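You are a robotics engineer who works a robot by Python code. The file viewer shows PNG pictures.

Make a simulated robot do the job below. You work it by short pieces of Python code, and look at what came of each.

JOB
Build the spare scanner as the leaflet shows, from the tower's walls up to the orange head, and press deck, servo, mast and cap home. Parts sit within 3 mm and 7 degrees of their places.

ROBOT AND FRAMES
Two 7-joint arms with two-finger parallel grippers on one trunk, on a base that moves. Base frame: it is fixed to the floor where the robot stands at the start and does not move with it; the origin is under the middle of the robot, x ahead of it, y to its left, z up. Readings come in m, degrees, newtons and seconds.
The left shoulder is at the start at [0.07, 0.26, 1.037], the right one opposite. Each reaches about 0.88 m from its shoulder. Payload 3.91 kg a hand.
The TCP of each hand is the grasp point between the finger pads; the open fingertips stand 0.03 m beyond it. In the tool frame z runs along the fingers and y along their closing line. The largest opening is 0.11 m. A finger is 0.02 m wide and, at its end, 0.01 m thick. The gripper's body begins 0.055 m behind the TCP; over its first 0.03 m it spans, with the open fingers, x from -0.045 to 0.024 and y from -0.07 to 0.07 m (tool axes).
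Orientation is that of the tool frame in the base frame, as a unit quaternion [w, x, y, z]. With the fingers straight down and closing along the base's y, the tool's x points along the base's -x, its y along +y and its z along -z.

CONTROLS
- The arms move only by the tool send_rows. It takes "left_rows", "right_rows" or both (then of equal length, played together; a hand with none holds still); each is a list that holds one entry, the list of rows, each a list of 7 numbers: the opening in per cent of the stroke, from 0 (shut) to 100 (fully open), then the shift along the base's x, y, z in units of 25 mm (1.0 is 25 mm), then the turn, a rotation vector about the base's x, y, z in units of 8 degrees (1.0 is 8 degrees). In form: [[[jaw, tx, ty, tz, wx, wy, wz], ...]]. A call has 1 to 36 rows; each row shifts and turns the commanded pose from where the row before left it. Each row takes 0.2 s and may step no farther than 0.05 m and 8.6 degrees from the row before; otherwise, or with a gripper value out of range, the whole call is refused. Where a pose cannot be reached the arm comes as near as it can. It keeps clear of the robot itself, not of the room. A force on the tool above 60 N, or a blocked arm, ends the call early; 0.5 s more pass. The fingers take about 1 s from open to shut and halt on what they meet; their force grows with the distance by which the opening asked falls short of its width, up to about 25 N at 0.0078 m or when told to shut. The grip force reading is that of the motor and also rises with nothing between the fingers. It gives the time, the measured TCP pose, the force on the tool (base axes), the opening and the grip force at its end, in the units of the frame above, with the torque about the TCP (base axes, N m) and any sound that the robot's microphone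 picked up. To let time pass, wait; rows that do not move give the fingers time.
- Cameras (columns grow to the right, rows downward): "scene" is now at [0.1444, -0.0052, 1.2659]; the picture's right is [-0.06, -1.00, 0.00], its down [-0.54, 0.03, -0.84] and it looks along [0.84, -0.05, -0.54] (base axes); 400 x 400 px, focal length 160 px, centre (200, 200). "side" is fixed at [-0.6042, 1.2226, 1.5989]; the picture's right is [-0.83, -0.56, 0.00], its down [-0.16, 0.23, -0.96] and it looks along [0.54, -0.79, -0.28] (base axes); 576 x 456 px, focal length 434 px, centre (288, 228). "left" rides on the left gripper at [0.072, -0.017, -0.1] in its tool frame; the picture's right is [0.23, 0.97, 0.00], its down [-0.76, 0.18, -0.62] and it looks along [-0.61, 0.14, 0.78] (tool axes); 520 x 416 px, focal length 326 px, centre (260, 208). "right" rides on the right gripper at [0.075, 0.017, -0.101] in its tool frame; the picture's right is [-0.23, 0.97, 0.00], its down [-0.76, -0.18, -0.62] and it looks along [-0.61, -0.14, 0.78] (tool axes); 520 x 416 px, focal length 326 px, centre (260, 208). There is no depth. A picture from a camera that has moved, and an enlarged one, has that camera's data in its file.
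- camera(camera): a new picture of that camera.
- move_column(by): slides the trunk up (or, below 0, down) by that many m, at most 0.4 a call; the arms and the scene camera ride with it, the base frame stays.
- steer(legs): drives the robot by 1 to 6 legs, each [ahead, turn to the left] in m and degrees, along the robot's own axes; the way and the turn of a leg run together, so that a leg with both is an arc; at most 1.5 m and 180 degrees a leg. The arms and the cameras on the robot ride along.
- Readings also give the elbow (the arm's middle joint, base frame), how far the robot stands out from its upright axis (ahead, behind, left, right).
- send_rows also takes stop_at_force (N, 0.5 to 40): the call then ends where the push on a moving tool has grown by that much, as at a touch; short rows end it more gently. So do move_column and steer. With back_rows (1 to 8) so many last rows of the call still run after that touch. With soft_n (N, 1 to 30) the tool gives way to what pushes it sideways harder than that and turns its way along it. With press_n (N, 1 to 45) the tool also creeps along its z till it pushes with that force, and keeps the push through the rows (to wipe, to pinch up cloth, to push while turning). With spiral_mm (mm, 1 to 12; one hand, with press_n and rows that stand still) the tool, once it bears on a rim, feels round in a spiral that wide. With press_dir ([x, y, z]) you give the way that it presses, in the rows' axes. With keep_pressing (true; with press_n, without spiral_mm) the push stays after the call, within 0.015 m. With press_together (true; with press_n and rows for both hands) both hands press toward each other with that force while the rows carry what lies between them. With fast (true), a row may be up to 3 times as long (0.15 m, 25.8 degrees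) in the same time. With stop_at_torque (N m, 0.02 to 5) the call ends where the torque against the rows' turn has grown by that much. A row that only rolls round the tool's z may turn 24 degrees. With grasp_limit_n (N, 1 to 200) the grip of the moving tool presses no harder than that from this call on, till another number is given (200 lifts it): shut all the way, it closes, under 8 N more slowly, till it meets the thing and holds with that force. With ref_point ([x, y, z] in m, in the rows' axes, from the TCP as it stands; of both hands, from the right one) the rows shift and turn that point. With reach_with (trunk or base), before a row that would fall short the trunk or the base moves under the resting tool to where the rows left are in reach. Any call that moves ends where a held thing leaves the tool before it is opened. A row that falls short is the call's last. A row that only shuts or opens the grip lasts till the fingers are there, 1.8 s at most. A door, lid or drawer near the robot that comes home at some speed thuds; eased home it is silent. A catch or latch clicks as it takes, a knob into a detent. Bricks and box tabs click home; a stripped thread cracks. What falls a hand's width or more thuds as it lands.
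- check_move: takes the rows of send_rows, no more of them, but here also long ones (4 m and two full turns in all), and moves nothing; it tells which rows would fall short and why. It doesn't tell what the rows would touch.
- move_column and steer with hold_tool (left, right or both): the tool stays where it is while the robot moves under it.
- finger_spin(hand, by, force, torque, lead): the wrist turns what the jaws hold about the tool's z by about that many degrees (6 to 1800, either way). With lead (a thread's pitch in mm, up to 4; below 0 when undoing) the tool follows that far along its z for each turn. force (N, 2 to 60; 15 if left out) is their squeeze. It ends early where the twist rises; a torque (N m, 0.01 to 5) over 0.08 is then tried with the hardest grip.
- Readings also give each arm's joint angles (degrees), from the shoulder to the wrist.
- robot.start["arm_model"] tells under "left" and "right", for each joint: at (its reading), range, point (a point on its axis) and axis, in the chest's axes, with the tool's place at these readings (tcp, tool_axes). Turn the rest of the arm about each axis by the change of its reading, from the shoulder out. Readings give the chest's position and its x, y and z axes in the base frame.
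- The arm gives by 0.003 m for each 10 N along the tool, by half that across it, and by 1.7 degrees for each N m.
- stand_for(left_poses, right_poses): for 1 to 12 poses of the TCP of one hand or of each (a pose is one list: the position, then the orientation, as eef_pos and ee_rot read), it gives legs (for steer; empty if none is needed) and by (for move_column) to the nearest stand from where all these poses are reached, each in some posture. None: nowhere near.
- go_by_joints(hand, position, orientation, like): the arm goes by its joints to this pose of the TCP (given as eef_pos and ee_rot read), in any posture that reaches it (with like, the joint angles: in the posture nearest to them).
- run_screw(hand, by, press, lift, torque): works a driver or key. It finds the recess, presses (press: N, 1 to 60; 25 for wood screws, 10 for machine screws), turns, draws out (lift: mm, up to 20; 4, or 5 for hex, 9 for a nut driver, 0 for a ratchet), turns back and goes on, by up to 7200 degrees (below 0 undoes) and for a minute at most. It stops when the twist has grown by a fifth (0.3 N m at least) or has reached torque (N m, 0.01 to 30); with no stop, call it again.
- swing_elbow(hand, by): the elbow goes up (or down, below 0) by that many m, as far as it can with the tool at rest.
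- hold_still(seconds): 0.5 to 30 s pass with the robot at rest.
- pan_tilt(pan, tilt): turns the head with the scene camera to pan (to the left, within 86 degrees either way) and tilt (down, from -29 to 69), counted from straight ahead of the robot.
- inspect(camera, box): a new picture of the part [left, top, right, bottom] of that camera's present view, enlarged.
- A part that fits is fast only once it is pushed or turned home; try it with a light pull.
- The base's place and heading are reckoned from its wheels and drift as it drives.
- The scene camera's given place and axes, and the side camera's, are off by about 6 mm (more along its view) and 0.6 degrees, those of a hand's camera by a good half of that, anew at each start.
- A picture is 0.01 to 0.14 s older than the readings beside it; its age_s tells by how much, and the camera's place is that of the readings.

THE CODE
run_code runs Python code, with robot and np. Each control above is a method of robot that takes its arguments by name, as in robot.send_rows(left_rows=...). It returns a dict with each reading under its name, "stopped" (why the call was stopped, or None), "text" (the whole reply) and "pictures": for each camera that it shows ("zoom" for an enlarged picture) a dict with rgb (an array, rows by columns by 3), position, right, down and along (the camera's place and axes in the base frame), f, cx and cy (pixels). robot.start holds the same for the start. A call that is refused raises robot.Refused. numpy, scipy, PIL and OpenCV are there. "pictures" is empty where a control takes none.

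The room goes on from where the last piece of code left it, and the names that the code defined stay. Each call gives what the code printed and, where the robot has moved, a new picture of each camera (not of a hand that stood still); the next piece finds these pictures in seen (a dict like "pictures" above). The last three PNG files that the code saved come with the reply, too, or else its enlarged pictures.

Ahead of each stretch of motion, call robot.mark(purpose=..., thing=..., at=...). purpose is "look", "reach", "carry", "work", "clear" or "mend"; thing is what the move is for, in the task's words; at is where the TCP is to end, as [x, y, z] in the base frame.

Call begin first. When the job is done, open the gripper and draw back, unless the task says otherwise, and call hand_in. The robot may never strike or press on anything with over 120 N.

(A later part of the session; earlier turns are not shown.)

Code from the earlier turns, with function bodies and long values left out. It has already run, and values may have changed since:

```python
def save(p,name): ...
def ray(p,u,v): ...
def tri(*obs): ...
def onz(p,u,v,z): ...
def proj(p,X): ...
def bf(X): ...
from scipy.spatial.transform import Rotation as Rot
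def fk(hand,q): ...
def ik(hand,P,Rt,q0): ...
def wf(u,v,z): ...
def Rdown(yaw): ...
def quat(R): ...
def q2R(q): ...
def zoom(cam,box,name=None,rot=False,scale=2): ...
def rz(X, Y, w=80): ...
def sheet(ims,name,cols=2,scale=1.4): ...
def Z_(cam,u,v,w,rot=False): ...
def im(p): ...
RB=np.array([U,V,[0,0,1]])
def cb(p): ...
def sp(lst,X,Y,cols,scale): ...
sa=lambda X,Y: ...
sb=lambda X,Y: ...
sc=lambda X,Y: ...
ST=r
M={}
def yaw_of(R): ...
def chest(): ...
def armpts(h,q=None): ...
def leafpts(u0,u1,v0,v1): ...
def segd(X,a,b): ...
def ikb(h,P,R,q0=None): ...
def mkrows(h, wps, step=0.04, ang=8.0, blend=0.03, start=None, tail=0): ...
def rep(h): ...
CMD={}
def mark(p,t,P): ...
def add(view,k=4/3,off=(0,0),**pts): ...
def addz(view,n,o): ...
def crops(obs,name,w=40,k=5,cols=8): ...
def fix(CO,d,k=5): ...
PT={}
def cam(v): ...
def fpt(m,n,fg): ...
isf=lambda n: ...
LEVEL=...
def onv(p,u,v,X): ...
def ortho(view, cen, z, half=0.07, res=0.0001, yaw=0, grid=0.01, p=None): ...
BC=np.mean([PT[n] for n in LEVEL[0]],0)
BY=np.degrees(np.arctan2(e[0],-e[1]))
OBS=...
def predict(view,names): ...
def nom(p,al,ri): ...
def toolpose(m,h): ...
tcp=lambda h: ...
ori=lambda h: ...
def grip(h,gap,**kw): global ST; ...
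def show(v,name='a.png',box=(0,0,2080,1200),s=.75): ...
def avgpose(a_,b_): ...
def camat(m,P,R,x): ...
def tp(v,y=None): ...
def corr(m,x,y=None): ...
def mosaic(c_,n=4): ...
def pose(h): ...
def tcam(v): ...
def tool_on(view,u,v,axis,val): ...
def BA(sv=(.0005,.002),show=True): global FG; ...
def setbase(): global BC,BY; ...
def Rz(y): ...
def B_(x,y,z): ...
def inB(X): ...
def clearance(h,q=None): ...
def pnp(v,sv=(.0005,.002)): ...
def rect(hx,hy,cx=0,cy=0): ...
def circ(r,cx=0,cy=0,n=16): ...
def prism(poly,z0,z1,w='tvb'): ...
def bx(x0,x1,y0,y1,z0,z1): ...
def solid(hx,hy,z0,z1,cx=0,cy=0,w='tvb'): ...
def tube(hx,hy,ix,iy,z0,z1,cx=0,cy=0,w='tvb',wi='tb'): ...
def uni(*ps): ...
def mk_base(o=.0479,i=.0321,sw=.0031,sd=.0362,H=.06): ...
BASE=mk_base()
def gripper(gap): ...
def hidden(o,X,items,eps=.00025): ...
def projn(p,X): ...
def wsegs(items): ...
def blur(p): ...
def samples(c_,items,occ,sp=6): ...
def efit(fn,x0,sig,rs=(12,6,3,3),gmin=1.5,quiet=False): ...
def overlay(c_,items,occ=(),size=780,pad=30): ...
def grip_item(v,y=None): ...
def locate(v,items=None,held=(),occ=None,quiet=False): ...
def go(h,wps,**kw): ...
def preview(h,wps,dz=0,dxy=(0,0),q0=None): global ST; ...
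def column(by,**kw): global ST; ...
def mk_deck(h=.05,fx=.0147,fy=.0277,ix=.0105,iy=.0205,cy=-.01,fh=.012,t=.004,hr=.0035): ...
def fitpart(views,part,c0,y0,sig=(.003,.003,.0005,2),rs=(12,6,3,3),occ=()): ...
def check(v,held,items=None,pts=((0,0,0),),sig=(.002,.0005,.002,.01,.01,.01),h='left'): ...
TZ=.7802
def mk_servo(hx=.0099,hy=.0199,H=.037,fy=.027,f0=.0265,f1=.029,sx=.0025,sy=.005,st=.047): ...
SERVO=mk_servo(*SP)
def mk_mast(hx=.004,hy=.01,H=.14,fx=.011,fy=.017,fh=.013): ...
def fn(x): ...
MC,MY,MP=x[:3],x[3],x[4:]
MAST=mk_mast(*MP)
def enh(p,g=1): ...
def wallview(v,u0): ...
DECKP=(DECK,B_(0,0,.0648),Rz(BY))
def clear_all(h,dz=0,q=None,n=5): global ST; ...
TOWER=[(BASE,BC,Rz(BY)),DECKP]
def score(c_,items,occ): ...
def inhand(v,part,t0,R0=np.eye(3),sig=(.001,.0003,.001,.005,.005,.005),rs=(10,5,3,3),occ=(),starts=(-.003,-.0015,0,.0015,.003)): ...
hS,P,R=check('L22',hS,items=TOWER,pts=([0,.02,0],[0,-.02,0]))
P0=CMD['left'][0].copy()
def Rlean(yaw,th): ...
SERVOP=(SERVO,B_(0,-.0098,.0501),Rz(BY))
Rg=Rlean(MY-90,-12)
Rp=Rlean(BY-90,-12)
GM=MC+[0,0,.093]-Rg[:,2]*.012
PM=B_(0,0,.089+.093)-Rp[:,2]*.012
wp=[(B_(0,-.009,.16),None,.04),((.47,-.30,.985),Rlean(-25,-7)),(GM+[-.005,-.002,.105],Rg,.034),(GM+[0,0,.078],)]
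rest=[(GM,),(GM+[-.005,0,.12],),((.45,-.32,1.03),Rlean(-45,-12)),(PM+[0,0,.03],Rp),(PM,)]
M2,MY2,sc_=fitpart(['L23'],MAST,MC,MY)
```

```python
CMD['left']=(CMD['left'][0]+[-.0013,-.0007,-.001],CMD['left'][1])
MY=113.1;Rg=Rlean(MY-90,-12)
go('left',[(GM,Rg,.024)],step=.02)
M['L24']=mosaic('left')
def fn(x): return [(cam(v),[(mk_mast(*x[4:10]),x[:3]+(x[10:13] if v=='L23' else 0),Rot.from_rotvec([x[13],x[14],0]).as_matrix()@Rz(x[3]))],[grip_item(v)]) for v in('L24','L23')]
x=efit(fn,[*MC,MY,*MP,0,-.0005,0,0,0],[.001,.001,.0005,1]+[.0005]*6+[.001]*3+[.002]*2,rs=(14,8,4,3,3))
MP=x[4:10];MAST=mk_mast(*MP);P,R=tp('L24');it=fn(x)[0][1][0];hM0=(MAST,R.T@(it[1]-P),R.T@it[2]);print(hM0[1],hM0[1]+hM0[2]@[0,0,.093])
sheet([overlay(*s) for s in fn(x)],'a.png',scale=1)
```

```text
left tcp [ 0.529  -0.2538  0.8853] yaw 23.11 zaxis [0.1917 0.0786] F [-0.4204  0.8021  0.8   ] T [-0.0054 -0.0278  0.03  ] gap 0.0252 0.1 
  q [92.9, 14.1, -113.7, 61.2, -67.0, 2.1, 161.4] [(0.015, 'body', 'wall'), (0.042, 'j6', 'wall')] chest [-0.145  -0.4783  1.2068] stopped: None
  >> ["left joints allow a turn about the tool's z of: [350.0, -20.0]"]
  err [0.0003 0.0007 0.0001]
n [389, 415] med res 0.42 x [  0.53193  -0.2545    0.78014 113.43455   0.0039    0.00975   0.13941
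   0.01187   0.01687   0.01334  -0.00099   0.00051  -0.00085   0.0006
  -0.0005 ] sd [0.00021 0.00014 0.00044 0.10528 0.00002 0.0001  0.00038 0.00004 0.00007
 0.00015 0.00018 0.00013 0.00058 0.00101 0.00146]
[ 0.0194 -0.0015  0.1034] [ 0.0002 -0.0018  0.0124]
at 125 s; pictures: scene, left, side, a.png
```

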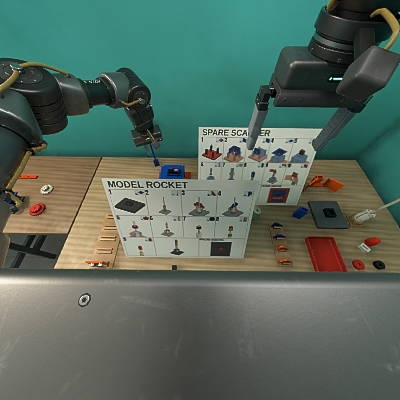

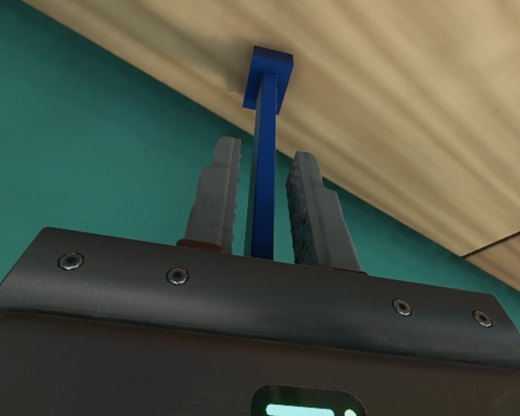

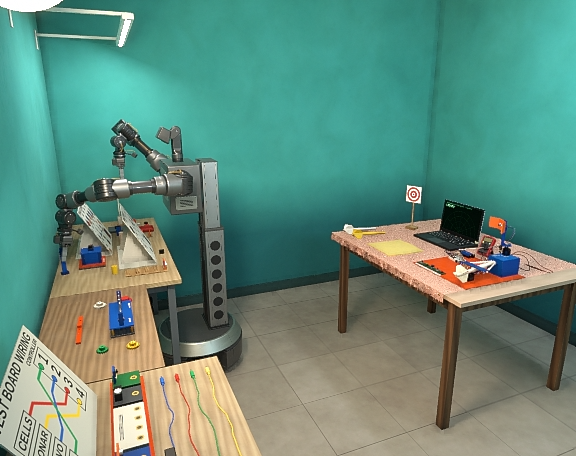

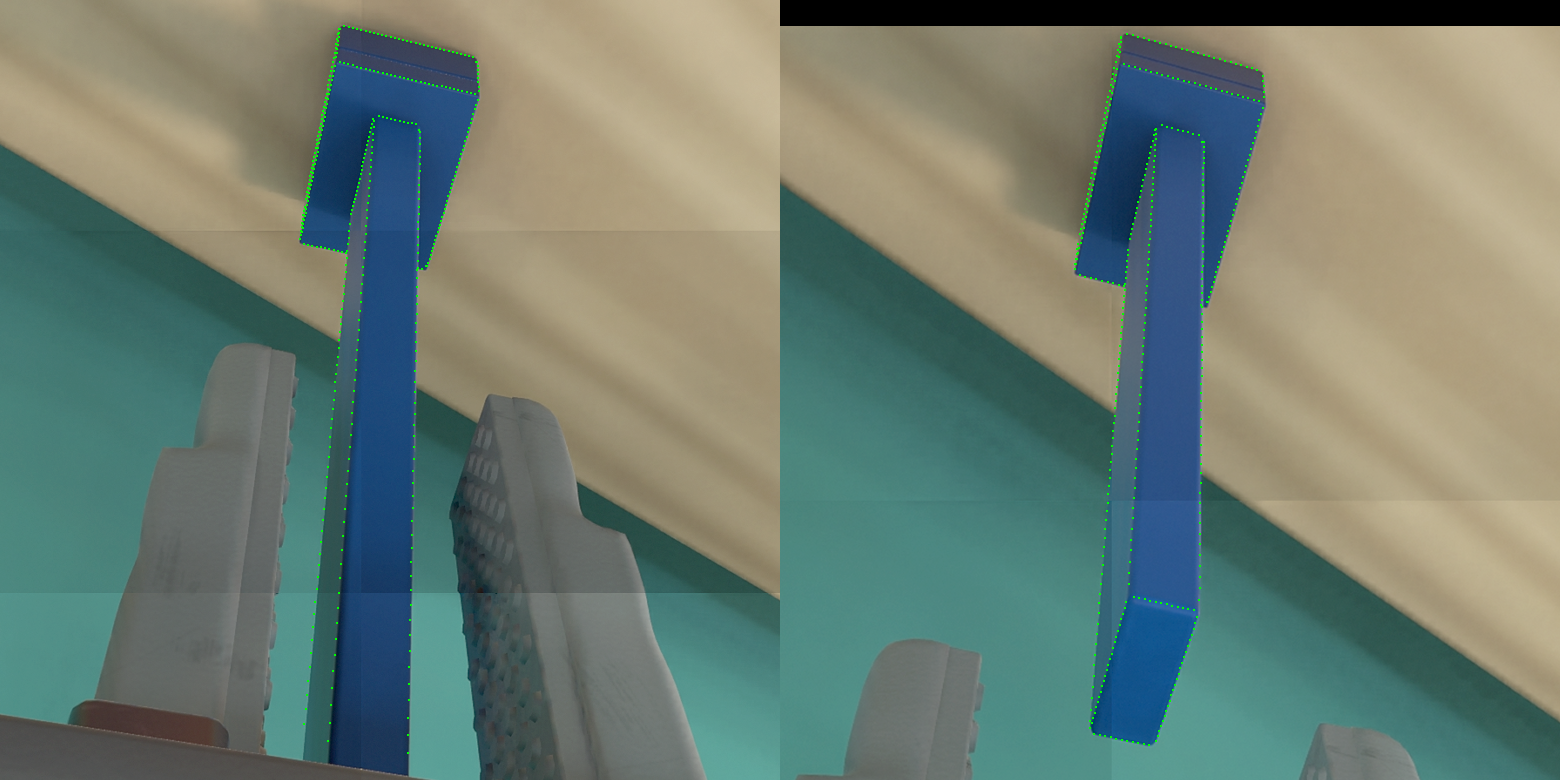

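```python
G1=CMD['left'][0]+Rg[:,1]*-.0016
go('left',[(G1,None,.013)])
grip('left',0)
assert .006<ST['left_finger_gap']<.009
CMD['left']=(CMD['left'][0]+[0,.001,0],CMD['left'][1])
mark('carry','mast',PM)
go('left',[(GM+[-.003,0,.11],),((.45,-.32,1.025),Rlean(-45,-12)),(PM+[0,0,.034],Rp),(PM+[0,0,.022],)],step=.03,blend=.015)
go('left',[(PM+[0,0,.013],)],step=.006)
SV=dict(s=[s for s in SERVO['s'] if min(s[0][2],s[1][2])>.028],b=SERVO['b'])
TOWER=[(BASE,BC,Rz(BY)),DECKP,(SV,*SERVOP[1:])]
hM,P,R=check('L25',(MAST,hM0[1]*[1,0,1],hM0[2]),items=TOWER,pts=([0,0,0],[0,0,.14]),sig=(.001,.0005,.0005,.005,.003,.01))
```

```text
left tcp [ 0.5311 -0.256   0.8843] yaw 23.02 zaxis [0.1904 0.0794] F [ 0.3625 -0.3586 -0.2   ] T [-0.0083 -0.0056 -0.02  ] gap 0.0131 0.1 
  q [92.8, 13.6, -113.7, 60.6, -67.0, 2.2, 161.3] [(0.014, 'body', 'wall'), (0.041, 'j6', 'wall')] chest [-0.1449 -0.4785  1.2068] stopped: None
  >> ["left joints allow a turn about the tool's z of: [350.0, -20.0]"]
  err [ 0.0018  0.     -0.0009]
left tcp [ 0.5306 -0.2558  0.8856] yaw 23.07 zaxis [0.1903 0.0807] F [ 0.4493 -1.0238  1.    ] T [ 0.0083  0.0056 -0.03  ] gap 0.0077 25.0 
  q [92.9, 13.6, -113.7, 60.6, -67.1, 2.3, 161.2] [(0.015, 'body', 'wall'), (0.041, 'j6', 'wall')] chest [-0.1449 -0.4784  1.2068] stopped: None
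  >> ["left joints allow a turn about the tool's z of: [350.0, -20.0]"]
left tcp [ 0.4081 -0.3556  1.0111] yaw -88.90 zaxis [ 0.004 -0.21 ] F [ 0.7211  0.0039 -0.8   ] T [ 0.0054  0.0278 -0.03  ] gap 0.0076 25.1 
  q [111.2, 19.5, -113.9, 94.6, -59.3, 21.5, 78.4] [(0.085, 'body', 'scanner'), (0.113, 'body', 'rocket')] chest [-0.1448 -0.478   1.207 ] stopped: None
  >> ["left joints allow a turn about the tool's z of: [260.0, -100.0]"]
  err [ 0.0018 -0.0014  0.0003]
left tcp [ 0.4078 -0.3553  1.002 ] yaw -88.72 zaxis [ 0.0029 -0.2115] F [ 0.0559 -0.0829  0.4   ] T [-0.0166 -0.0112 -0.03  ] gap 0.0076 25.6 
  q [110.3, 19.5, -114.1, 94.8, -58.9, 20.4, 78.5] [(0.082, 'body', 'scanner'), (0.112, 'body', 'rocket')] chest [-0.1448 -0.4783  1.207 ] stopped: None
  >> ["left joints allow a turn about the tool's z of: [260.0, -100.0]"]
  err [ 0.0016 -0.0011  0.0002]
in hand [ 0.02   -0.      0.1028] [0.1582 0.015  0.3   ] [16.6, 22.6, 22.6, 22.6, 15.3]
n [532] med res 0.44 x [ 0.00022  0.00004 -0.00066  0.00188  0.00184 -0.00119] sd [0.00014 0.00016 0.00015 0.00129 0.00095 0.00094]
tcp [ 0.408  -0.3553  1.0013] inB [0.0018 0.0014 0.2063] yaw-BY -90.07 z [ 0.0008 -0.2097] P-cmd [ 1.7952 -1.0316 -0.4636]
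part inB [array([ 0.0014, -0.0006,  0.1016]), array([ 0.0016, -0.0002,  0.2416])] rot [-0.1733  0.1118 -0.0791]
at 132 s; pictures: scene, left, side, a.png
```

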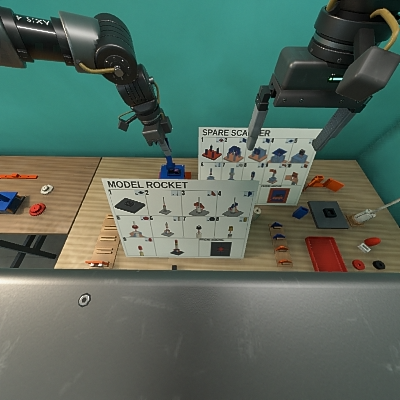

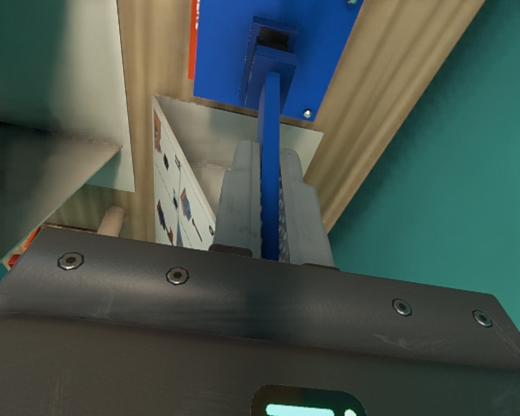

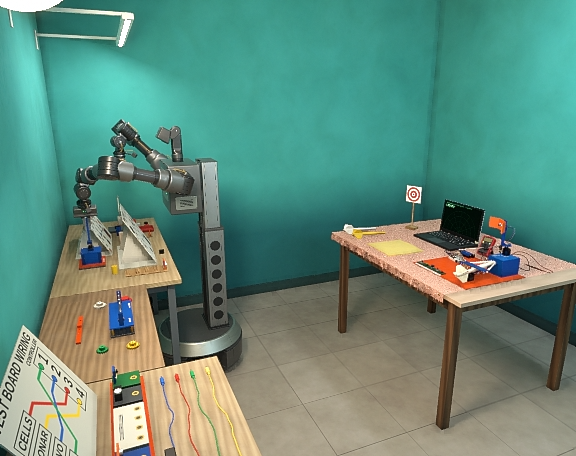

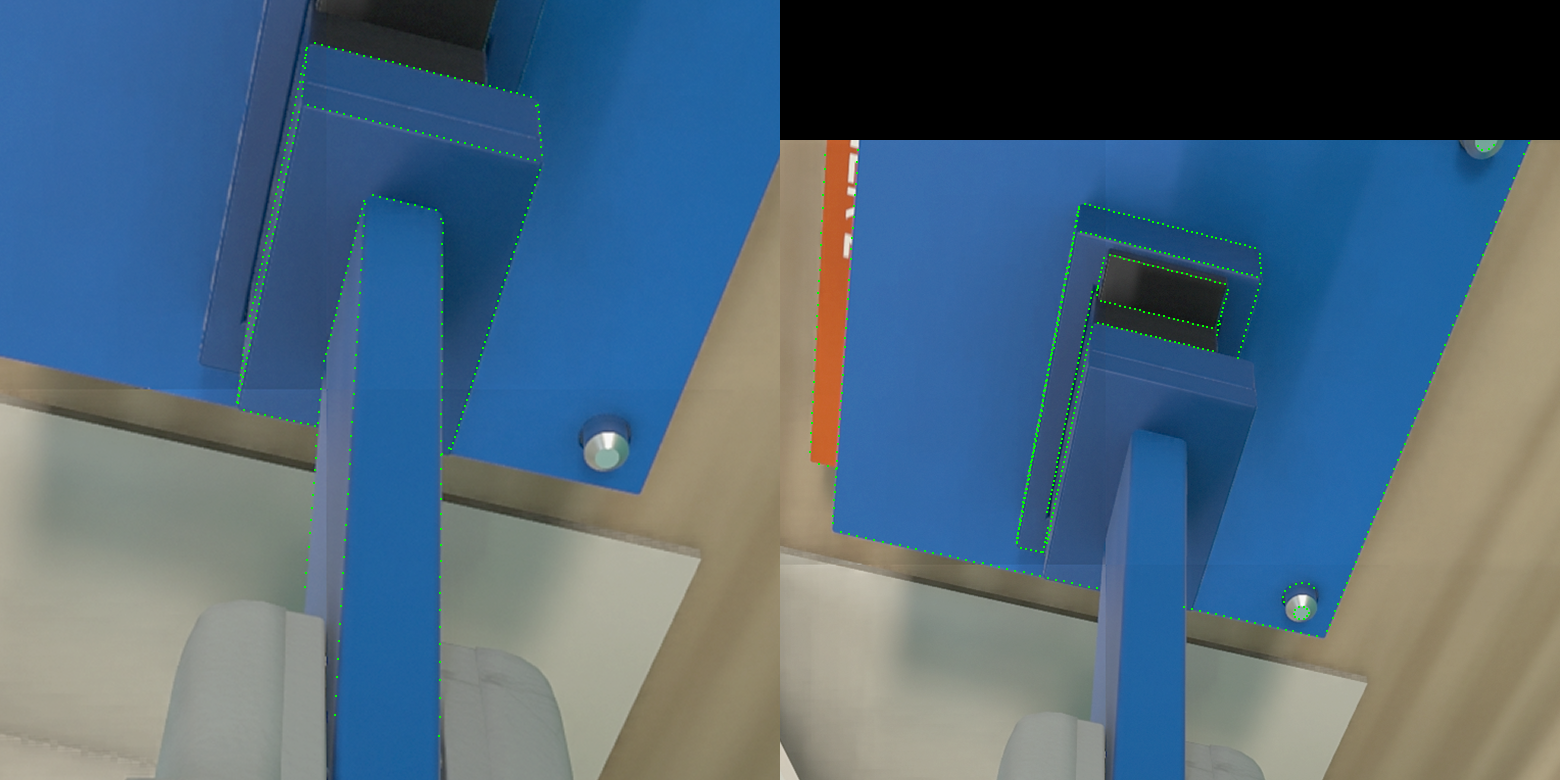

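```python
P0=CMD['left'][0]+Rz(BY)@[-.0015,.0007,-.0025]
go('left',[(P0,)],step=.003)
hM,P,R=check('L26',hM,items=TOWER,pts=([0,0,0],[0,0,.14]),sig=(.001,.0005,.0005,.005,.003,.01))
d=inB(P+R@hM[1])-[-.0001,.0001,0];print(d)
if np.abs(d[:2]).max()<.0007:
    P0=CMD['left'][0]-Rz(BY)@[d[0],d[1],0]
    go('left',[(P0+[0,0,-.001],),(P0+[0,0,-.0145],)],step=.002,blend=0,stop_at_force=10)
    hM,P,R=check('L27',hM,items=TOWER,pts=([0,0,0],[0,0,.14]),sig=(.001,.0005,.0005,.005,.003,.01))
```

```text
left tcp [ 0.405  -0.3542  0.9982] yaw -88.76 zaxis [ 0.0048 -0.2106] F [0.2217 0.0289 0.2   ] T [ 0.0112 -0.0166  0.    ] gap 0.0076 24.8 
  q [109.9, 19.8, -114.1, 95.4, -58.8, 19.8, 78.7] [(0.082, 'body', 'scanner'), (0.109, 'body', 'rocket')] chest [-0.145  -0.4784  1.207 ] stopped: None
  >> ["left joints allow a turn about the tool's z of: [260.0, -100.0]"]
  err [ 0.0003 -0.0007 -0.0011]
in hand [ 0.0201 -0.0001  0.1024] [0.0405 0.0209 0.014 ] [17.1, 22.8, 22.8, 18.0, 18.0]
n [453] med res 0.45 x [ 0.00083 -0.      -0.00011  0.00094  0.00222 -0.00064] sd [0.00016 0.00016 0.00015 0.0013  0.00108 0.00093]
tcp [ 0.4058 -0.3542  0.9981] inB [-0.0004  0.0025  0.203 ] yaw-BY -90.07 z [ 0.0025 -0.2097] P-cmd [ 1.096  -0.6582 -1.2546]
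part inB [array([-0.0007,  0.0006,  0.0986]), array([-0.0006,  0.001 ,  0.2386])] rot [-0.1569  0.0518 -0.087 ]
[-0.0006  0.0005  0.0986]
left tcp [ 0.4062 -0.3554  0.9908] yaw -88.74 zaxis [ 0.0033 -0.2085] F [-1.8008 -0.3703  0.7   ] T [0.0885 0.0476 0.02  ] gap 0.0076 25.3 
  q [108.9, 19.5, -114.2, 94.8, -58.7, 19.3, 78.3] [(0.081, 'body', 'scanner'), (0.11, 'flange', 'scanner')] chest [-0.1445 -0.4766  1.2054] stopped: stopped in row 9 (left hand): the force on the tool changed by as much as was asked; the commanded pose now lies on the row's line, as far along as the tool got
  >> ["left joints allow a turn about the tool's z of: [260.0, -100.0]", 'heard: snap', "stopped in row 9 (left hand): the force on the tool changed by as much as was asked; the commanded pose now lies on the row's line, as far along as the tool got"]
  err [ 0.0008 -0.0013  0.006 ]
  (CMD z reset)
in hand [ 0.0201 -0.0001  0.1023] [ 0.0167  0.008  -0.0424] [17.7, 23.3, 23.3, 17.9, 17.9]
n [456] med res 0.33 x [ 0.00057  0.00061 -0.00096  0.00196  0.00259 -0.00091] sd [0.00014 0.00015 0.00014 0.00128 0.00101 0.00091]
tcp [ 0.4067 -0.3548  0.9899] inB [0.0005 0.002  0.1948] yaw-BY -90.07 z [ 0.0006 -0.2066] P-cmd [ 1.3855 -0.678  -0.9583]
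part inB [array([-0.0001,  0.0005,  0.0906]), array([0.0004, 0.0004, 0.2306])] rot [ 0.0353  0.1809 -0.0657]
at 135 s; pictures: scene, left, side, a.png
```

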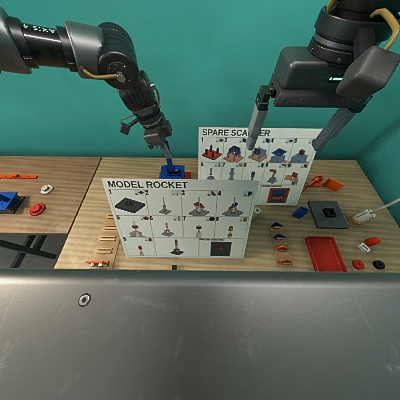

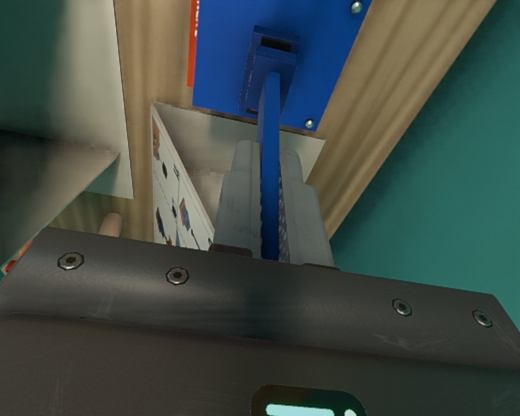

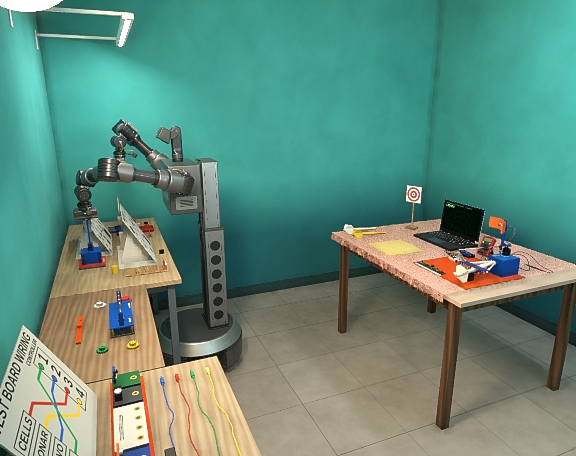

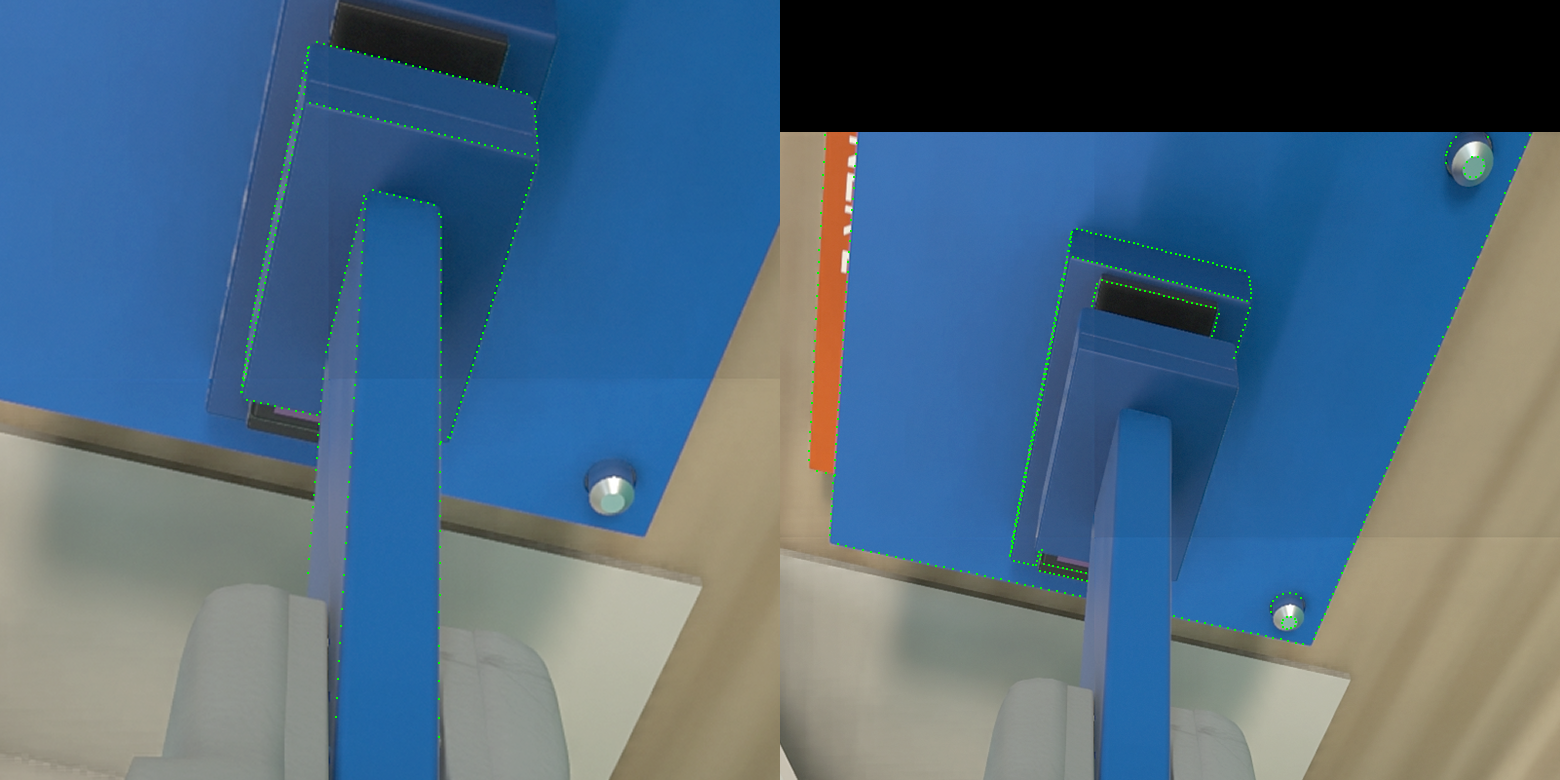

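```python
mark('work','mast',tcp('left'))
P0=CMD['left'][0].copy();z0=tcp('left')[2]
go('left',[(P0+[0,0,-.0065],)],step=.002,tail=2)
go('left',[(P0+[0,0,.0016],)],step=.003,tail=3)
if ST['left_contact_force'][2]<-2 and abs(tcp('left')[2]-z0)<.0008:
    mark('clear','mast',(.3,-.125,1.03))
    grip('left',.028)
    go('left',[(P0+[0,.015,.04],None,.03),((.40,-.25,1.05),Rlean(-89,-8)),((.3,-.125,1.03),-89.1)],blend=.02)
M['R3']=mosaic('right');M['S5']=mosaic('scene')
sheet([im(zoom('side',[62,208,134,272])),im(zoom('right',[400,50,520,146])).resize((576,456))],'a.png',scale=1.3)
```

```text
left tcp [ 0.4058 -0.3555  0.9913] yaw -88.74 zaxis [ 0.0065 -0.2082] F [ 0.3297  0.5842 13.8   ] T [ 0.1382  0.0812 -0.01  ] gap 0.0076 24.9 
  q [108.8, 19.6, -114.2, 94.9, -58.7, 19.0, 78.2] [(0.081, 'body', 'scanner'), (0.108, 'body', 'rocket')] chest [-0.1473 -0.4776  1.2064] stopped: None
  >> ["left joints allow a turn about the tool's z of: [260.0, -100.0]"]
  err [ 0.0004 -0.0014  0.0069]
left tcp [ 0.4062 -0.355   0.9911] yaw -88.74 zaxis [ 0.0035 -0.2091] F [-1.4422 -0.0078 -3.    ] T [ 0.0499 -0.0025  0.    ] gap 0.0076 25.7 
  q [108.9, 19.6, -114.0, 95.0, -58.9, 19.1, 78.3] [(0.08, 'body', 'scanner'), (0.11, 'body', 'rocket')] chest [-0.1449 -0.4777  1.2056] stopped: None
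  >> ["left joints allow a turn about the tool's z of: [260.0, -100.0]"]
  err [ 0.0009 -0.001  -0.0013]
left tcp [ 0.4064 -0.3555  0.9911] yaw -88.72 zaxis [ 0.0035 -0.2089] F [-1.3554 -0.673   0.    ] T [ 0.0085 -0.0305  0.    ] gap 0.0283 0.0 
  q [109.0, 19.6, -114.0, 94.9, -58.9, 19.2, 78.3] [(0.081, 'body', 'scanner'), (0.11, 'body', 'rocket')] chest [-0.1452 -0.4778  1.2057] stopped: None
  >> ["left joints allow a turn about the tool's z of: [260.0, -100.0]"]
left tcp [ 0.3024 -0.1257  1.0273] yaw -89.17 zaxis [ 0.0051 -0.0053] F [-0.3046 -0.0849  0.7   ] T [-0.0249 -0.0168 -0.01  ] gap 0.0283 0.0 
  q [124.6, 48.1, -123.5, 120.2, -72.8, 15.9, 67.7] [(0.058, 'body', 'rocket'), (0.097, 'flange', 'rocket')] chest [-0.1454 -0.4776  1.2073] stopped: None
  >> ["left joints allow a turn about the tool's z of: [240.0, -100.0]"]
  err [ 0.0024 -0.0007 -0.0027]
at 141 s; pictures: scene, left, side, a.png
```

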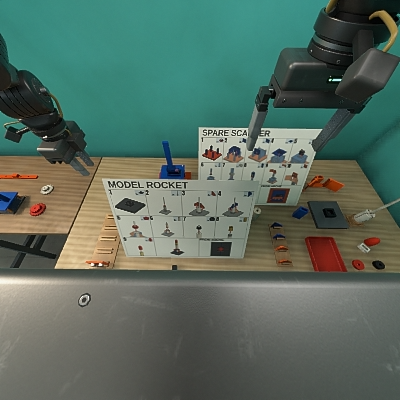

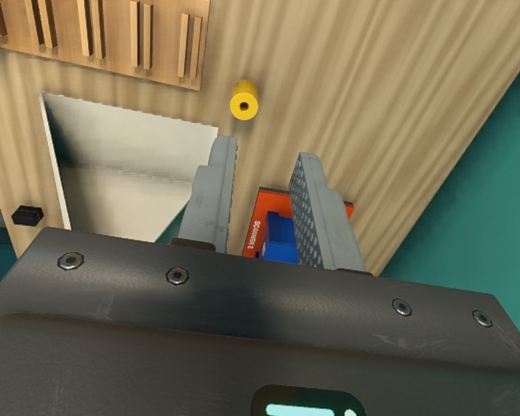

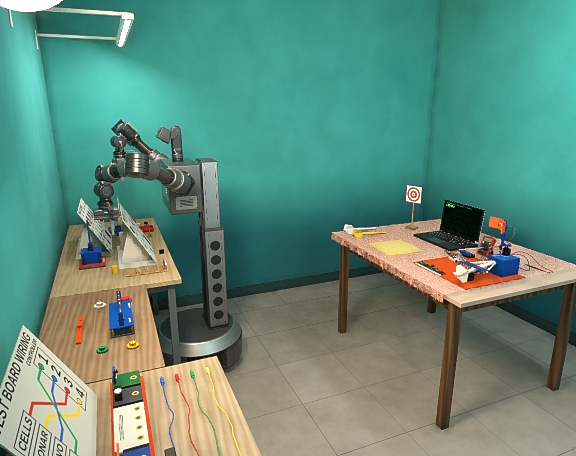

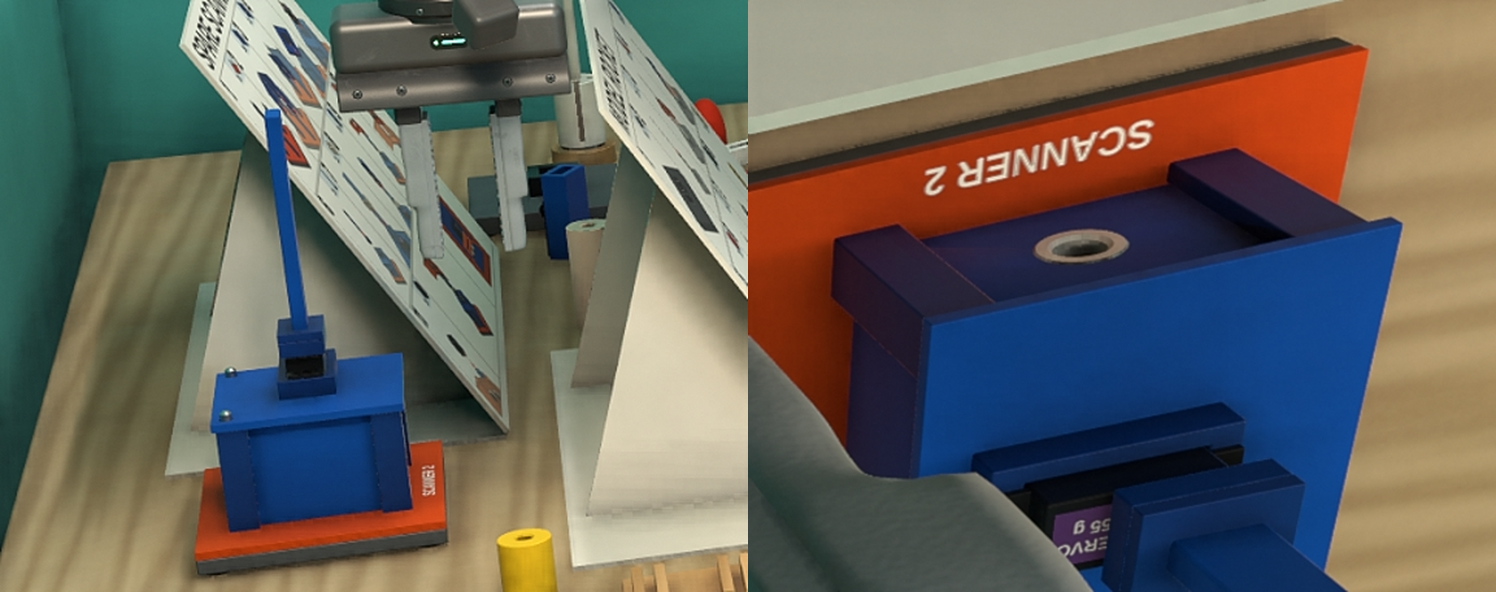

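```python
M['L28']=mosaic('left')
MASTP=(MAST,B_(0,.0003,.0903),Rz(BY))
c0=cam('S0');print('collar',onz(c0,1433,997,.794),'cone base',onz(c0,1447,976,.781),'ring',onz(c0,1408,1064,.788),'pad',onz(c0,1220,819,.79),onz(c0,1328,820,.79),onz(c0,1371,926,.79),onz(c0,1253,925,.79),'tray',onz(c0,1205,956,.8),onz(c0,1312,957,.8),'rocket',onz(c0,1397,893,.785),'fins',onz(c0,1093,905,.83),'tube',onz(c0,1019,856,.85))
rb=onz(c0,1397,893,.785);print('rod top',onv(cam('S4'),200+1432/1.1,580+291/1.1,rb),'cone top',onv(c0,1488,969,onz(c0,1447,976,.781)))
CC=onz(c0,1433,997,.794);SL=np.mean([PT[n] for n in LEVEL[4]],0);HC=onz(c0,1264,723,.822);print(CC,SL,HC)
sheet([ortho('S0',CC,.794,.06,.00024),ortho('S4',CC,.794,.06,.00024),ortho('R0',SL,SL[2],.03,.00012),ortho('S0',HC-[.03,0,0],.822,.09,.00036),ortho('R1',HC-[.03,0,0],.822,.09,.00036),ortho('S4',HC-[.03,0,0],.822,.09,.00036)],'a.png',cols=3,scale=1)
```

```text
collar [ 0.1379 -1.0882  0.794 ] cone base [ 0.1624 -1.1246  0.781 ] ring [ 0.0775 -1.0423  0.788 ] pad [ 0.3302 -0.9451  0.79  ] [ 0.3324 -1.0659  0.79  ] [ 0.2093 -1.0621  0.79  ] [ 0.2071 -0.9414  0.79  ] tray [ 0.1703 -0.8764  0.8   ] [ 0.1722 -0.9813  0.8   ] rocket [ 0.2486 -1.1097  0.785 ] fins [ 0.2086 -0.7628  0.83  ] tube [ 0.2495 -0.6911  0.85  ]
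rod top [ 0.2486 -1.1097  1.0006] cone top [ 0.1585 -1.1257  0.8212]
[ 0.1379 -1.0882  0.794 ] [ 0.2638 -0.8763  0.8423] [ 0.4414 -1.0112  0.822 ]
at 141 s; pictures: a.png
```

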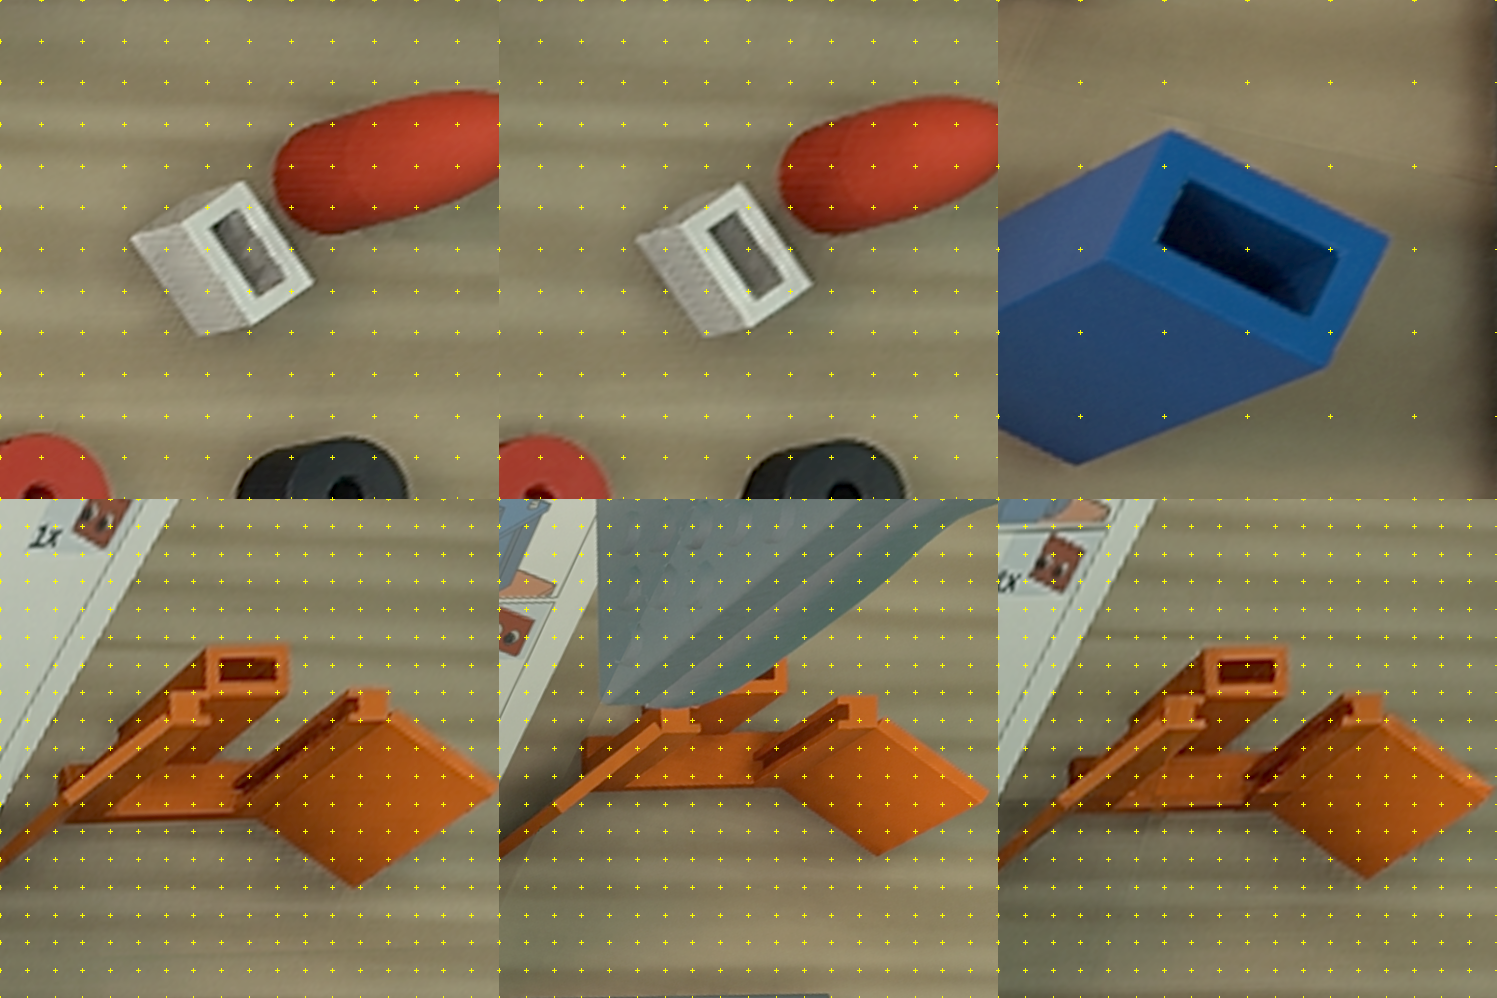

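```python
OBS['rod']=np.array([[.249,-1.11,z] for z in np.arange(.78,1.02,.005)]);OBS['wall2']=np.array([[u,-1.29,z] for u in np.arange(-.4,.6,.02) for z in np.arange(.8,1.6,.02)])
def mk_tube(hx=.00875,hy=.01475,ix=.0045,iy=.0105,H=.012): return tube(hx,hy,ix,iy,0,H)
def fn(x): return [(cam(v),[(mk_tube(H=x[4]),x[:3],Rz(x[3]))],[]) for v in('S0','S4','S5')]
x=efit(fn,[.137,-1.09,TZ,-55.5,.012],[.002,.002,.0002,2,.001],rs=(4,3,2));CC,CY=x[:3],x[3];COLLAR=mk_tube(H=x[4])
Rg=Rlean(CY-180,25);GC=CC+[0,0,.0055]-Rg[:,2]*.03;Rp=Rlean(BY-180,25);PC=B_(0,.0003,.1036+.0055)-Rp[:,2]*.03
CMD['right']=pose('right')
wp=[((.2,-.80,1.15),-90,.08),((.16,-.96,1.06),Rlean(-185,12),.06),(GC+[0,0,.12],Rg,.046),(GC,)]
go('right',wp,step=.05,ang=8.55,check=True)
q=preview('right',wp+[(GC+[0,0,.12],),((.2,-.85,1.11),Rlean(-215,25)),((.36,-.45,1.12),Rp),(PC+[0,0,.14],),(PC+[0,0,.07],),(PC,)])
print(clear_all('right',q=q))
```

```text
n [37, 34, 40] med res 0.29 x [  0.1371   -1.08858   0.78019 -55.56339   0.01266] sd [0.00034 0.00061 0.0002  1.56061 0.00064]
32 right hand would fall short: row 18, 20, 21, 22, 23, 24, 25, 26, 27, 28, 29, 30, 31, 32 (row 18: joint 1, 3, 4 at its end (1 is at the shoulder); short by 0.016 m and 8.0 degrees; another posture of the arm reaches the last pose; with reach_with the robot looks for a place from which the rows are in reach)
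[ 0.2  -0.8   1.15] -90 0.0 [ 144   54 -109  140  -83   39  -95] [(0.209, 'upper', 'wall2'), (0.213, 'body', 'rocket')]
[ 0.16 -0.96  1.06] 175 5.28 [ 160   71 -146  143  -83   12  -21] [(0.142, 'upper', 'wall2'), (0.152, 'fore', 'wall2')]
[ 0.13  -1.078  0.933] 124 0.0 [ 89 104 -96 134 -83 -30  -4] [(0.098, 'body', 'rod'), (0.109, 'cam', 'rod')]
[ 0.13  -1.078  0.813] 124 0.0 [  77   97 -118  122  -45  -43  -20] [(0.094, 'cam', 'rod'), (0.098, 'body', 'rod')]
[ 0.13  -1.078  0.933] 124 0.0 [ 82 104 -91 134 -81 -30  -4] [(0.098, 'body', 'rod'), (0.109, 'cam', 'rod')]
[ 0.2  -0.85  1.11] 145 4.66 [ 161   45 -146  143  -67   16   26] [(0.182, 'body', 'rocket'), (0.228, 'flange', 'rocket')]
[ 0.36 -0.45  1.12] -179 0.0 [ 139   -8 -122  105  -50   15   22] [(0.122, 'body', 'rocket'), (0.146, 'flange', 'rocket')]
[ 0.394 -0.357  1.071] -179 0.0 [ 129  -22 -123   83  -53   17   17] [(0.108, 'body', 'rocket'), (0.122, 'body', 'scanner')]
[ 0.394 -0.357  1.001] -179 0.0 [ 117  -22 -121   82  -59    6   15] [(0.077, 'body', 'rocket'), (0.084, 'flange', 'rocket')]
[ 0.394 -0.357  0.931] -179 0.0 [ 105  -22 -120   78  -62   -4   12] [(0.037, 'j6', 'rocket'), (0.047, 'j5', 'rocket')]
[(0.037, 'j6', 'rocket'), (0.047, 'j5', 'rocket'), (0.061, 'body', 'scanner'), (0.078, 'cam', 'scanner'), (0.149, 'cam', 'wall')]
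at 141 s; pictures: scene, side
```

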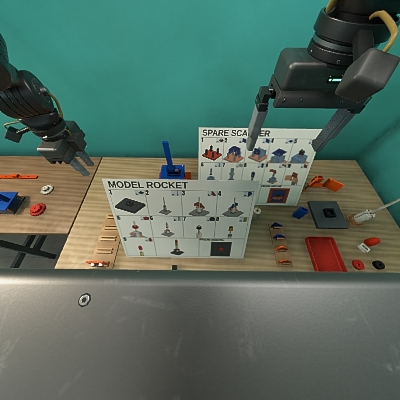

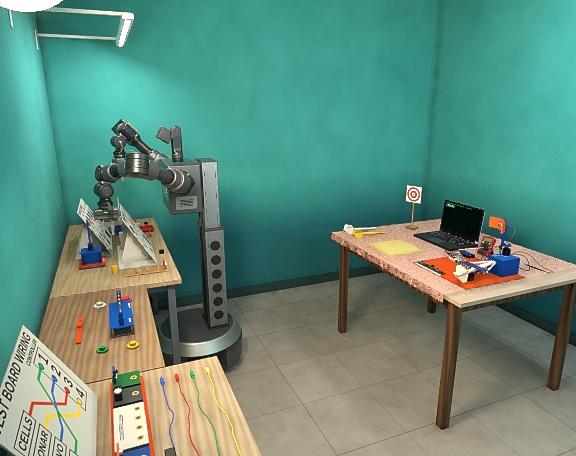

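```python
wp=[((.26,-.82,1.15),-90,.08),((.21,-1.0,1.08),-190,.06),((.145,-1.07,.99),Rlean(CY-180,8),.05),(GC+[0,0,.08],Rg,.046),(GC,)]
back=[(GC+[0,0,.08],),((.2,-1.02,1.03),Rlean(-225,8)),((.3,-.85,1.12),Rlean(-210,8)),((.37,-.5,1.13),Rlean(-185,22)),(PC+[0,0,.17],Rp),(PC+[0,0,.14],),(PC,)]
def checklong(h,wps):
    rows,_,_=mkrows(h,wps,step=.12,ang=25,blend=0,start=CMD[h]);print(len(rows),robot.check_move(**{h+'_rows':[rows]})['text'])
go('right',wp,step=.05,ang=8.55,check=True);checklong('right',wp+back)
q=preview('right',wp+back)
```

```text
33 right hand would fall short: row 20, 21, 22, 23, 24, 25, 26, 27, 28, 29 (row 20: joint 3, 5 at its end (1 is at the shoulder); short by 0.015 m and 7.0 degrees; another posture of the arm reaches the last pose; with reach_with the robot looks for a place from which the rows are in reach)
22 right hand would fall short: row 7, 8, 9, 10, 11, 12, 13, 14, 15 (row 7: joint 3, 5 at its end (1 is at the shoulder); short by 0.004 m and 1.0 degrees; another posture of the arm reaches the last pose; with reach_with the robot looks for a place from which the rows are in reach)
[ 0.26 -0.82  1.15] -90 0.0 [ 144   50 -119  126  -83   34 -110] [(0.215, 'body', 'scanner'), (0.223, 'cam', 'rocket')]
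[ 0.21 -1.    1.08] 170 5.37 [ 153   68 -146  119  -83   19  -37] [(0.13, 'body', 'rod'), (0.151, 'upper', 'wall2')]
[ 0.145 -1.07   0.99 ] 124 9.04 [ 138   83 -146  113  -83   -4   -5] [(0.022, 'cam', 'rod'), (0.042, 'flange', 'rod')]
[ 0.13  -1.078  0.893] 124 0.0 [ 114  106 -123  131  -83  -36   -9] [(0.096, 'cam', 'rod'), (0.098, 'body', 'rod')]
[ 0.13  -1.078  0.813] 124 0.0 [ 117  105 -146  122  -58  -44  -23] [(0.094, 'cam', 'rod'), (0.098, 'body', 'rod')]
[ 0.13  -1.078  0.893] 124 0.0 [ 114  106 -123  131  -83  -36   -9] [(0.096, 'cam', 'rod'), (0.098, 'body', 'rod')]
[ 0.2  -1.02  1.03] 135 0.0 [ -2 119 -10 127 -62   8  -6] [(0.11, 'body', 'rod'), (0.122, 'cam', 'rod')]
[ 0.3  -0.85  1.12] 150 0.0 [-22 145  19 125 -48  24   9] [(0.179, 'body', 'scanner'), (0.191, 'body', 'rocket')]
[ 0.37 -0.5   1.13] 175 11.9 [-65 146  88 123 -64   0   5] [(0.114, 'body', 'rocket'), (0.15, 'body', 'scanner')]
[ 0.394 -0.357  1.101] -179 21.54 [-65 146  76 123 -38  -8  -8] [(0.11, 'body', 'rocket'), (0.123, 'body', 'scanner')]
[ 0.394 -0.357  1.071] -179 21.95 [-65 146  73 124 -36 -10  -9] [(0.099, 'body', 'rocket'), (0.109, 'body', 'scanner')]
[ 0.394 -0.357  0.931] -179 25.76 [-65 146  56 126 -23 -14 -15] [(0.056, 'body', 'rocket'), (0.063, 'flange', 'rocket')]
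at 141 s; pictures: scene, side
```

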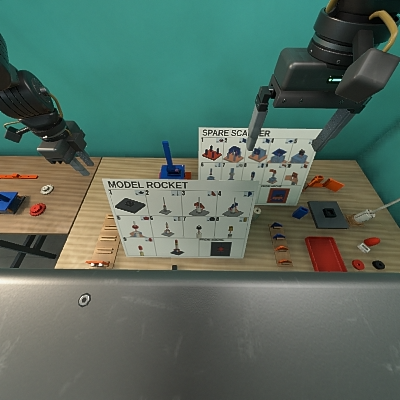

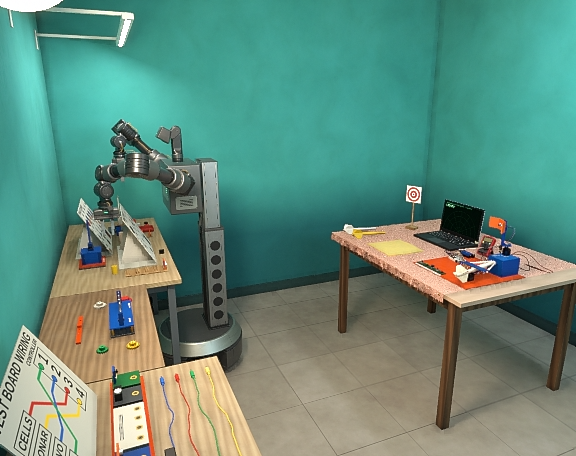

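```python
def sim(h,wps,dz=0,dxy=(0,0),q0=None,start=None):
    global ST
    keep=ST;sh=np.array([*dxy,dz]);P,R=start or (CMD[h][0]+sh,CMD[h][1]);q=np.array(ST[h+'_joint angles']) if q0 is None else q0
    ST=dict(ST);ST['chest position']=np.array(ST['chest position'])+RB.T@sh
    try:
        for w in wps:
            R2=R if len(w)<2 or w[1] is None else(Rdown(w[1]) if np.isscalar(w[1]) else w[1]);P2=np.array(w[0]);rv=Rot.from_matrix(R2@R.T).as_rotvec()
            n=int(max(np.linalg.norm(P2-P)/.04,np.linalg.norm(rv)/.4))+1;em=0;cm=(9,)
            for t in np.arange(1,n+1)/n:
                q,e=ikb(h,P+(P2-P)*t,Rot.from_rotvec(rv*t).as_matrix()@R,q);em=max(em,e);cm=min(cm,clearance(h,q)[0])
            P,R=P2,R2;print(np.round(P,3),round(yaw_of(R)),round(em,2),np.round(q).astype(int),cm)
    finally: ST=keep
    return q
wp=[((.24,-.82,1.19),-90,.08),((.18,-.99,1.06),Rlean(-190,10),.06),(GC+[0,0,.1],Rg,.046),(GC,)]
back=[(GC+[0,0,.1],),((.2,-.95,1.05),Rlean(-220,18)),((.32,-.65,1.13),Rlean(-195,22)),(PC+[0,0,.17],Rp),(PC,),(PC+[0,0,.17],)]
sl=[((.3,-.62,1.12),Rlean(-195,8)),((.264,-.876,1.0),-206.5),((.264,-.876,.855),),((.264,-.876,1.1),),((.3,-.65,1.15),-100),(B_(0,0,.32),1),(B_(0,0,.19),)]
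hd=[(B_(0,0,.31),),((.38,-.7,1.12),),((.445,-1.015,1.08),),((.445,-1.015,.835),)]
sim('right',wp+back+sl+hd,dz=.13)
```

```text
[ 0.24 -0.82  1.19] -90 0.0 [ 126   56 -111  136  -83   21 -102] (0.198, 'upper', 'wall2')
[ 0.18 -0.99  1.06] 170 0.07 [ 114   94 -116  132  -83  -10  -41] (0.114, 'upper', 'wall2')
[ 0.13  -1.078  0.913] 124 0.0 [ 102   96 -146  119  -39  -44  -24] (0.094, 'cam', 'rod')
[ 0.13  -1.078  0.813] 124 0.0 [  71   76 -146  104   -8  -42  -21] (0.094, 'cam', 'rod')
[ 0.13  -1.078  0.913] 124 0.0 [  86   95 -133  119  -36  -44  -23] (0.094, 'cam', 'rod')
[ 0.2  -0.95  1.05] 140 0.0 [ 109   79 -121  141  -83  -25   13] (0.098, 'cam', 'rod')
[ 0.32 -0.65  1.13] 165 0.79 [ 128   11 -134  132  -54  -10   36] (0.103, 'body', 'rocket')
[ 0.394 -0.357  1.101] -179 0.0 [ 112  -22 -121   81  -60    2   14] (0.116, 'body', 'rocket')
[ 0.394 -0.357  0.931] -179 0.0 [  84  -22 -120   64  -62  -19   -1] (0.037, 'j6', 'rocket')
[ 0.394 -0.357  1.101] -179 0.0 [ 102  -18 -106   77  -75   -9    5] (0.061, 'j6', 'rocket')
[ 0.3  -0.62  1.12] 165 0.0 [ 105   21 -100  126  -82    2   29] (0.116, 'body', 'rocket')
[ 0.264 -0.876  1.   ] 154 0.0 [  92   63 -110  120  -74   -8   -7] (0.082, 'body', 'rocket')
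[ 0.264 -0.876  0.855] 154 0.0 [  74   56 -115  103  -54  -17  -19] (0.059, 'cam', 'scanner')
[ 0.264 -0.876  1.1  ] 154 0.0 [ 110   64 -110  126  -83    5   -2] (0.075, 'cam', 'scanner')
[ 0.3  -0.65  1.15] -100 0.0 [ 111   28 -103  122  -78   14  -75] (0.151, 'body', 'rocket')
[ 0.406 -0.357  1.115] 1 1.4 [ 115  -22 -133   67  -43   39 -171] (0.133, 'body', 'scanner')
[ 0.406 -0.357  0.985] 1 2.5 [ 100  -22 -138   64  -39   27 -171] (0.037, 'body', 'scanner')
[ 0.406 -0.357  1.105] 1 2.05 [ 114  -22 -133   67  -43   38 -171] (0.054, 'body', 'scanner')
[ 0.38 -0.7   1.12] 1 4.69 [ 129   14 -146  114  -40   14 -171] (0.12, 'body', 'scanner')
[ 0.445 -1.015  1.08 ] 1 18.89 [ 117   38 -146  110  -67  -18 -171] (0.081, 'body', 'scanner')
[ 0.445 -1.015  0.835] 1 19.93 [  85   30 -146   82  -50  -23 -171] (-0.02, 'flange', 'scanner')
at 141 s; pictures: none, as the robot has not moved
```

```python
mark('reach','white collar',GC)
column(.13,hold_tool='both');rep('right');rep('left')
CMD['right']=pose('right');CMD['left']=((tcp('left')+CMD['left'][0])/2,CMD['left'][1])
wp=[((.25,-.82,1.15),-90,.08),((.19,-.99,1.05),Rlean(-190,10),.06),(GC+[0,0,.1],Rg,.046),(GC,)]
back=[(GC+[0,0,.1],),((.22,-.93,1.05),Rlean(-220,18)),((.34,-.65,1.12),Rlean(-195,22)),(PC+[0,0,.17],Rp),(PC,),(PC+[0,0,.17],)]
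go('right',wp,step=.05,ang=8.55,check=True);checklong('right',wp+back)
```

```text
left err [ 0.0022 -0.001  -0.0034]
right err [ 0.0001 -0.0008 -0.0014]
[-0.145  -0.4782  1.3341] None
right tcp [ 0.2104 -0.6294  1.2108] yaw 0.89 zaxis [0.0002 0.0034] F [ 0.3105 -0.9968  0.4   ] T [-0.0085  0.0305  0.01  ] gap 0.1101 0.0 
  q [119.9, 25.8, -92.5, 139.9, -75.3, 25.1, -153.2] [(0.222, 'body', 'rocket'), (0.228, 'flange', 'rocket')] chest [-0.145  -0.4782  1.3341] stopped: None
left tcp [ 0.3022 -0.126   1.0266] yaw -89.11 zaxis [ 0.0009 -0.0028] F [-0.1138  0.5264  0.6   ] T [ 0.0278 -0.0054 -0.01  ] gap 0.0283 0.0 
  q [108.0, 46.7, -128.6, 116.5, -61.9, 0.2, 65.6] [(0.056, 'body', 'rocket'), (0.096, 'flange', 'rocket')] chest [-0.145  -0.4782  1.3341] stopped: None
31 every row is in reach
23 every row is in reach
at 143 s; pictures: scene, side
```

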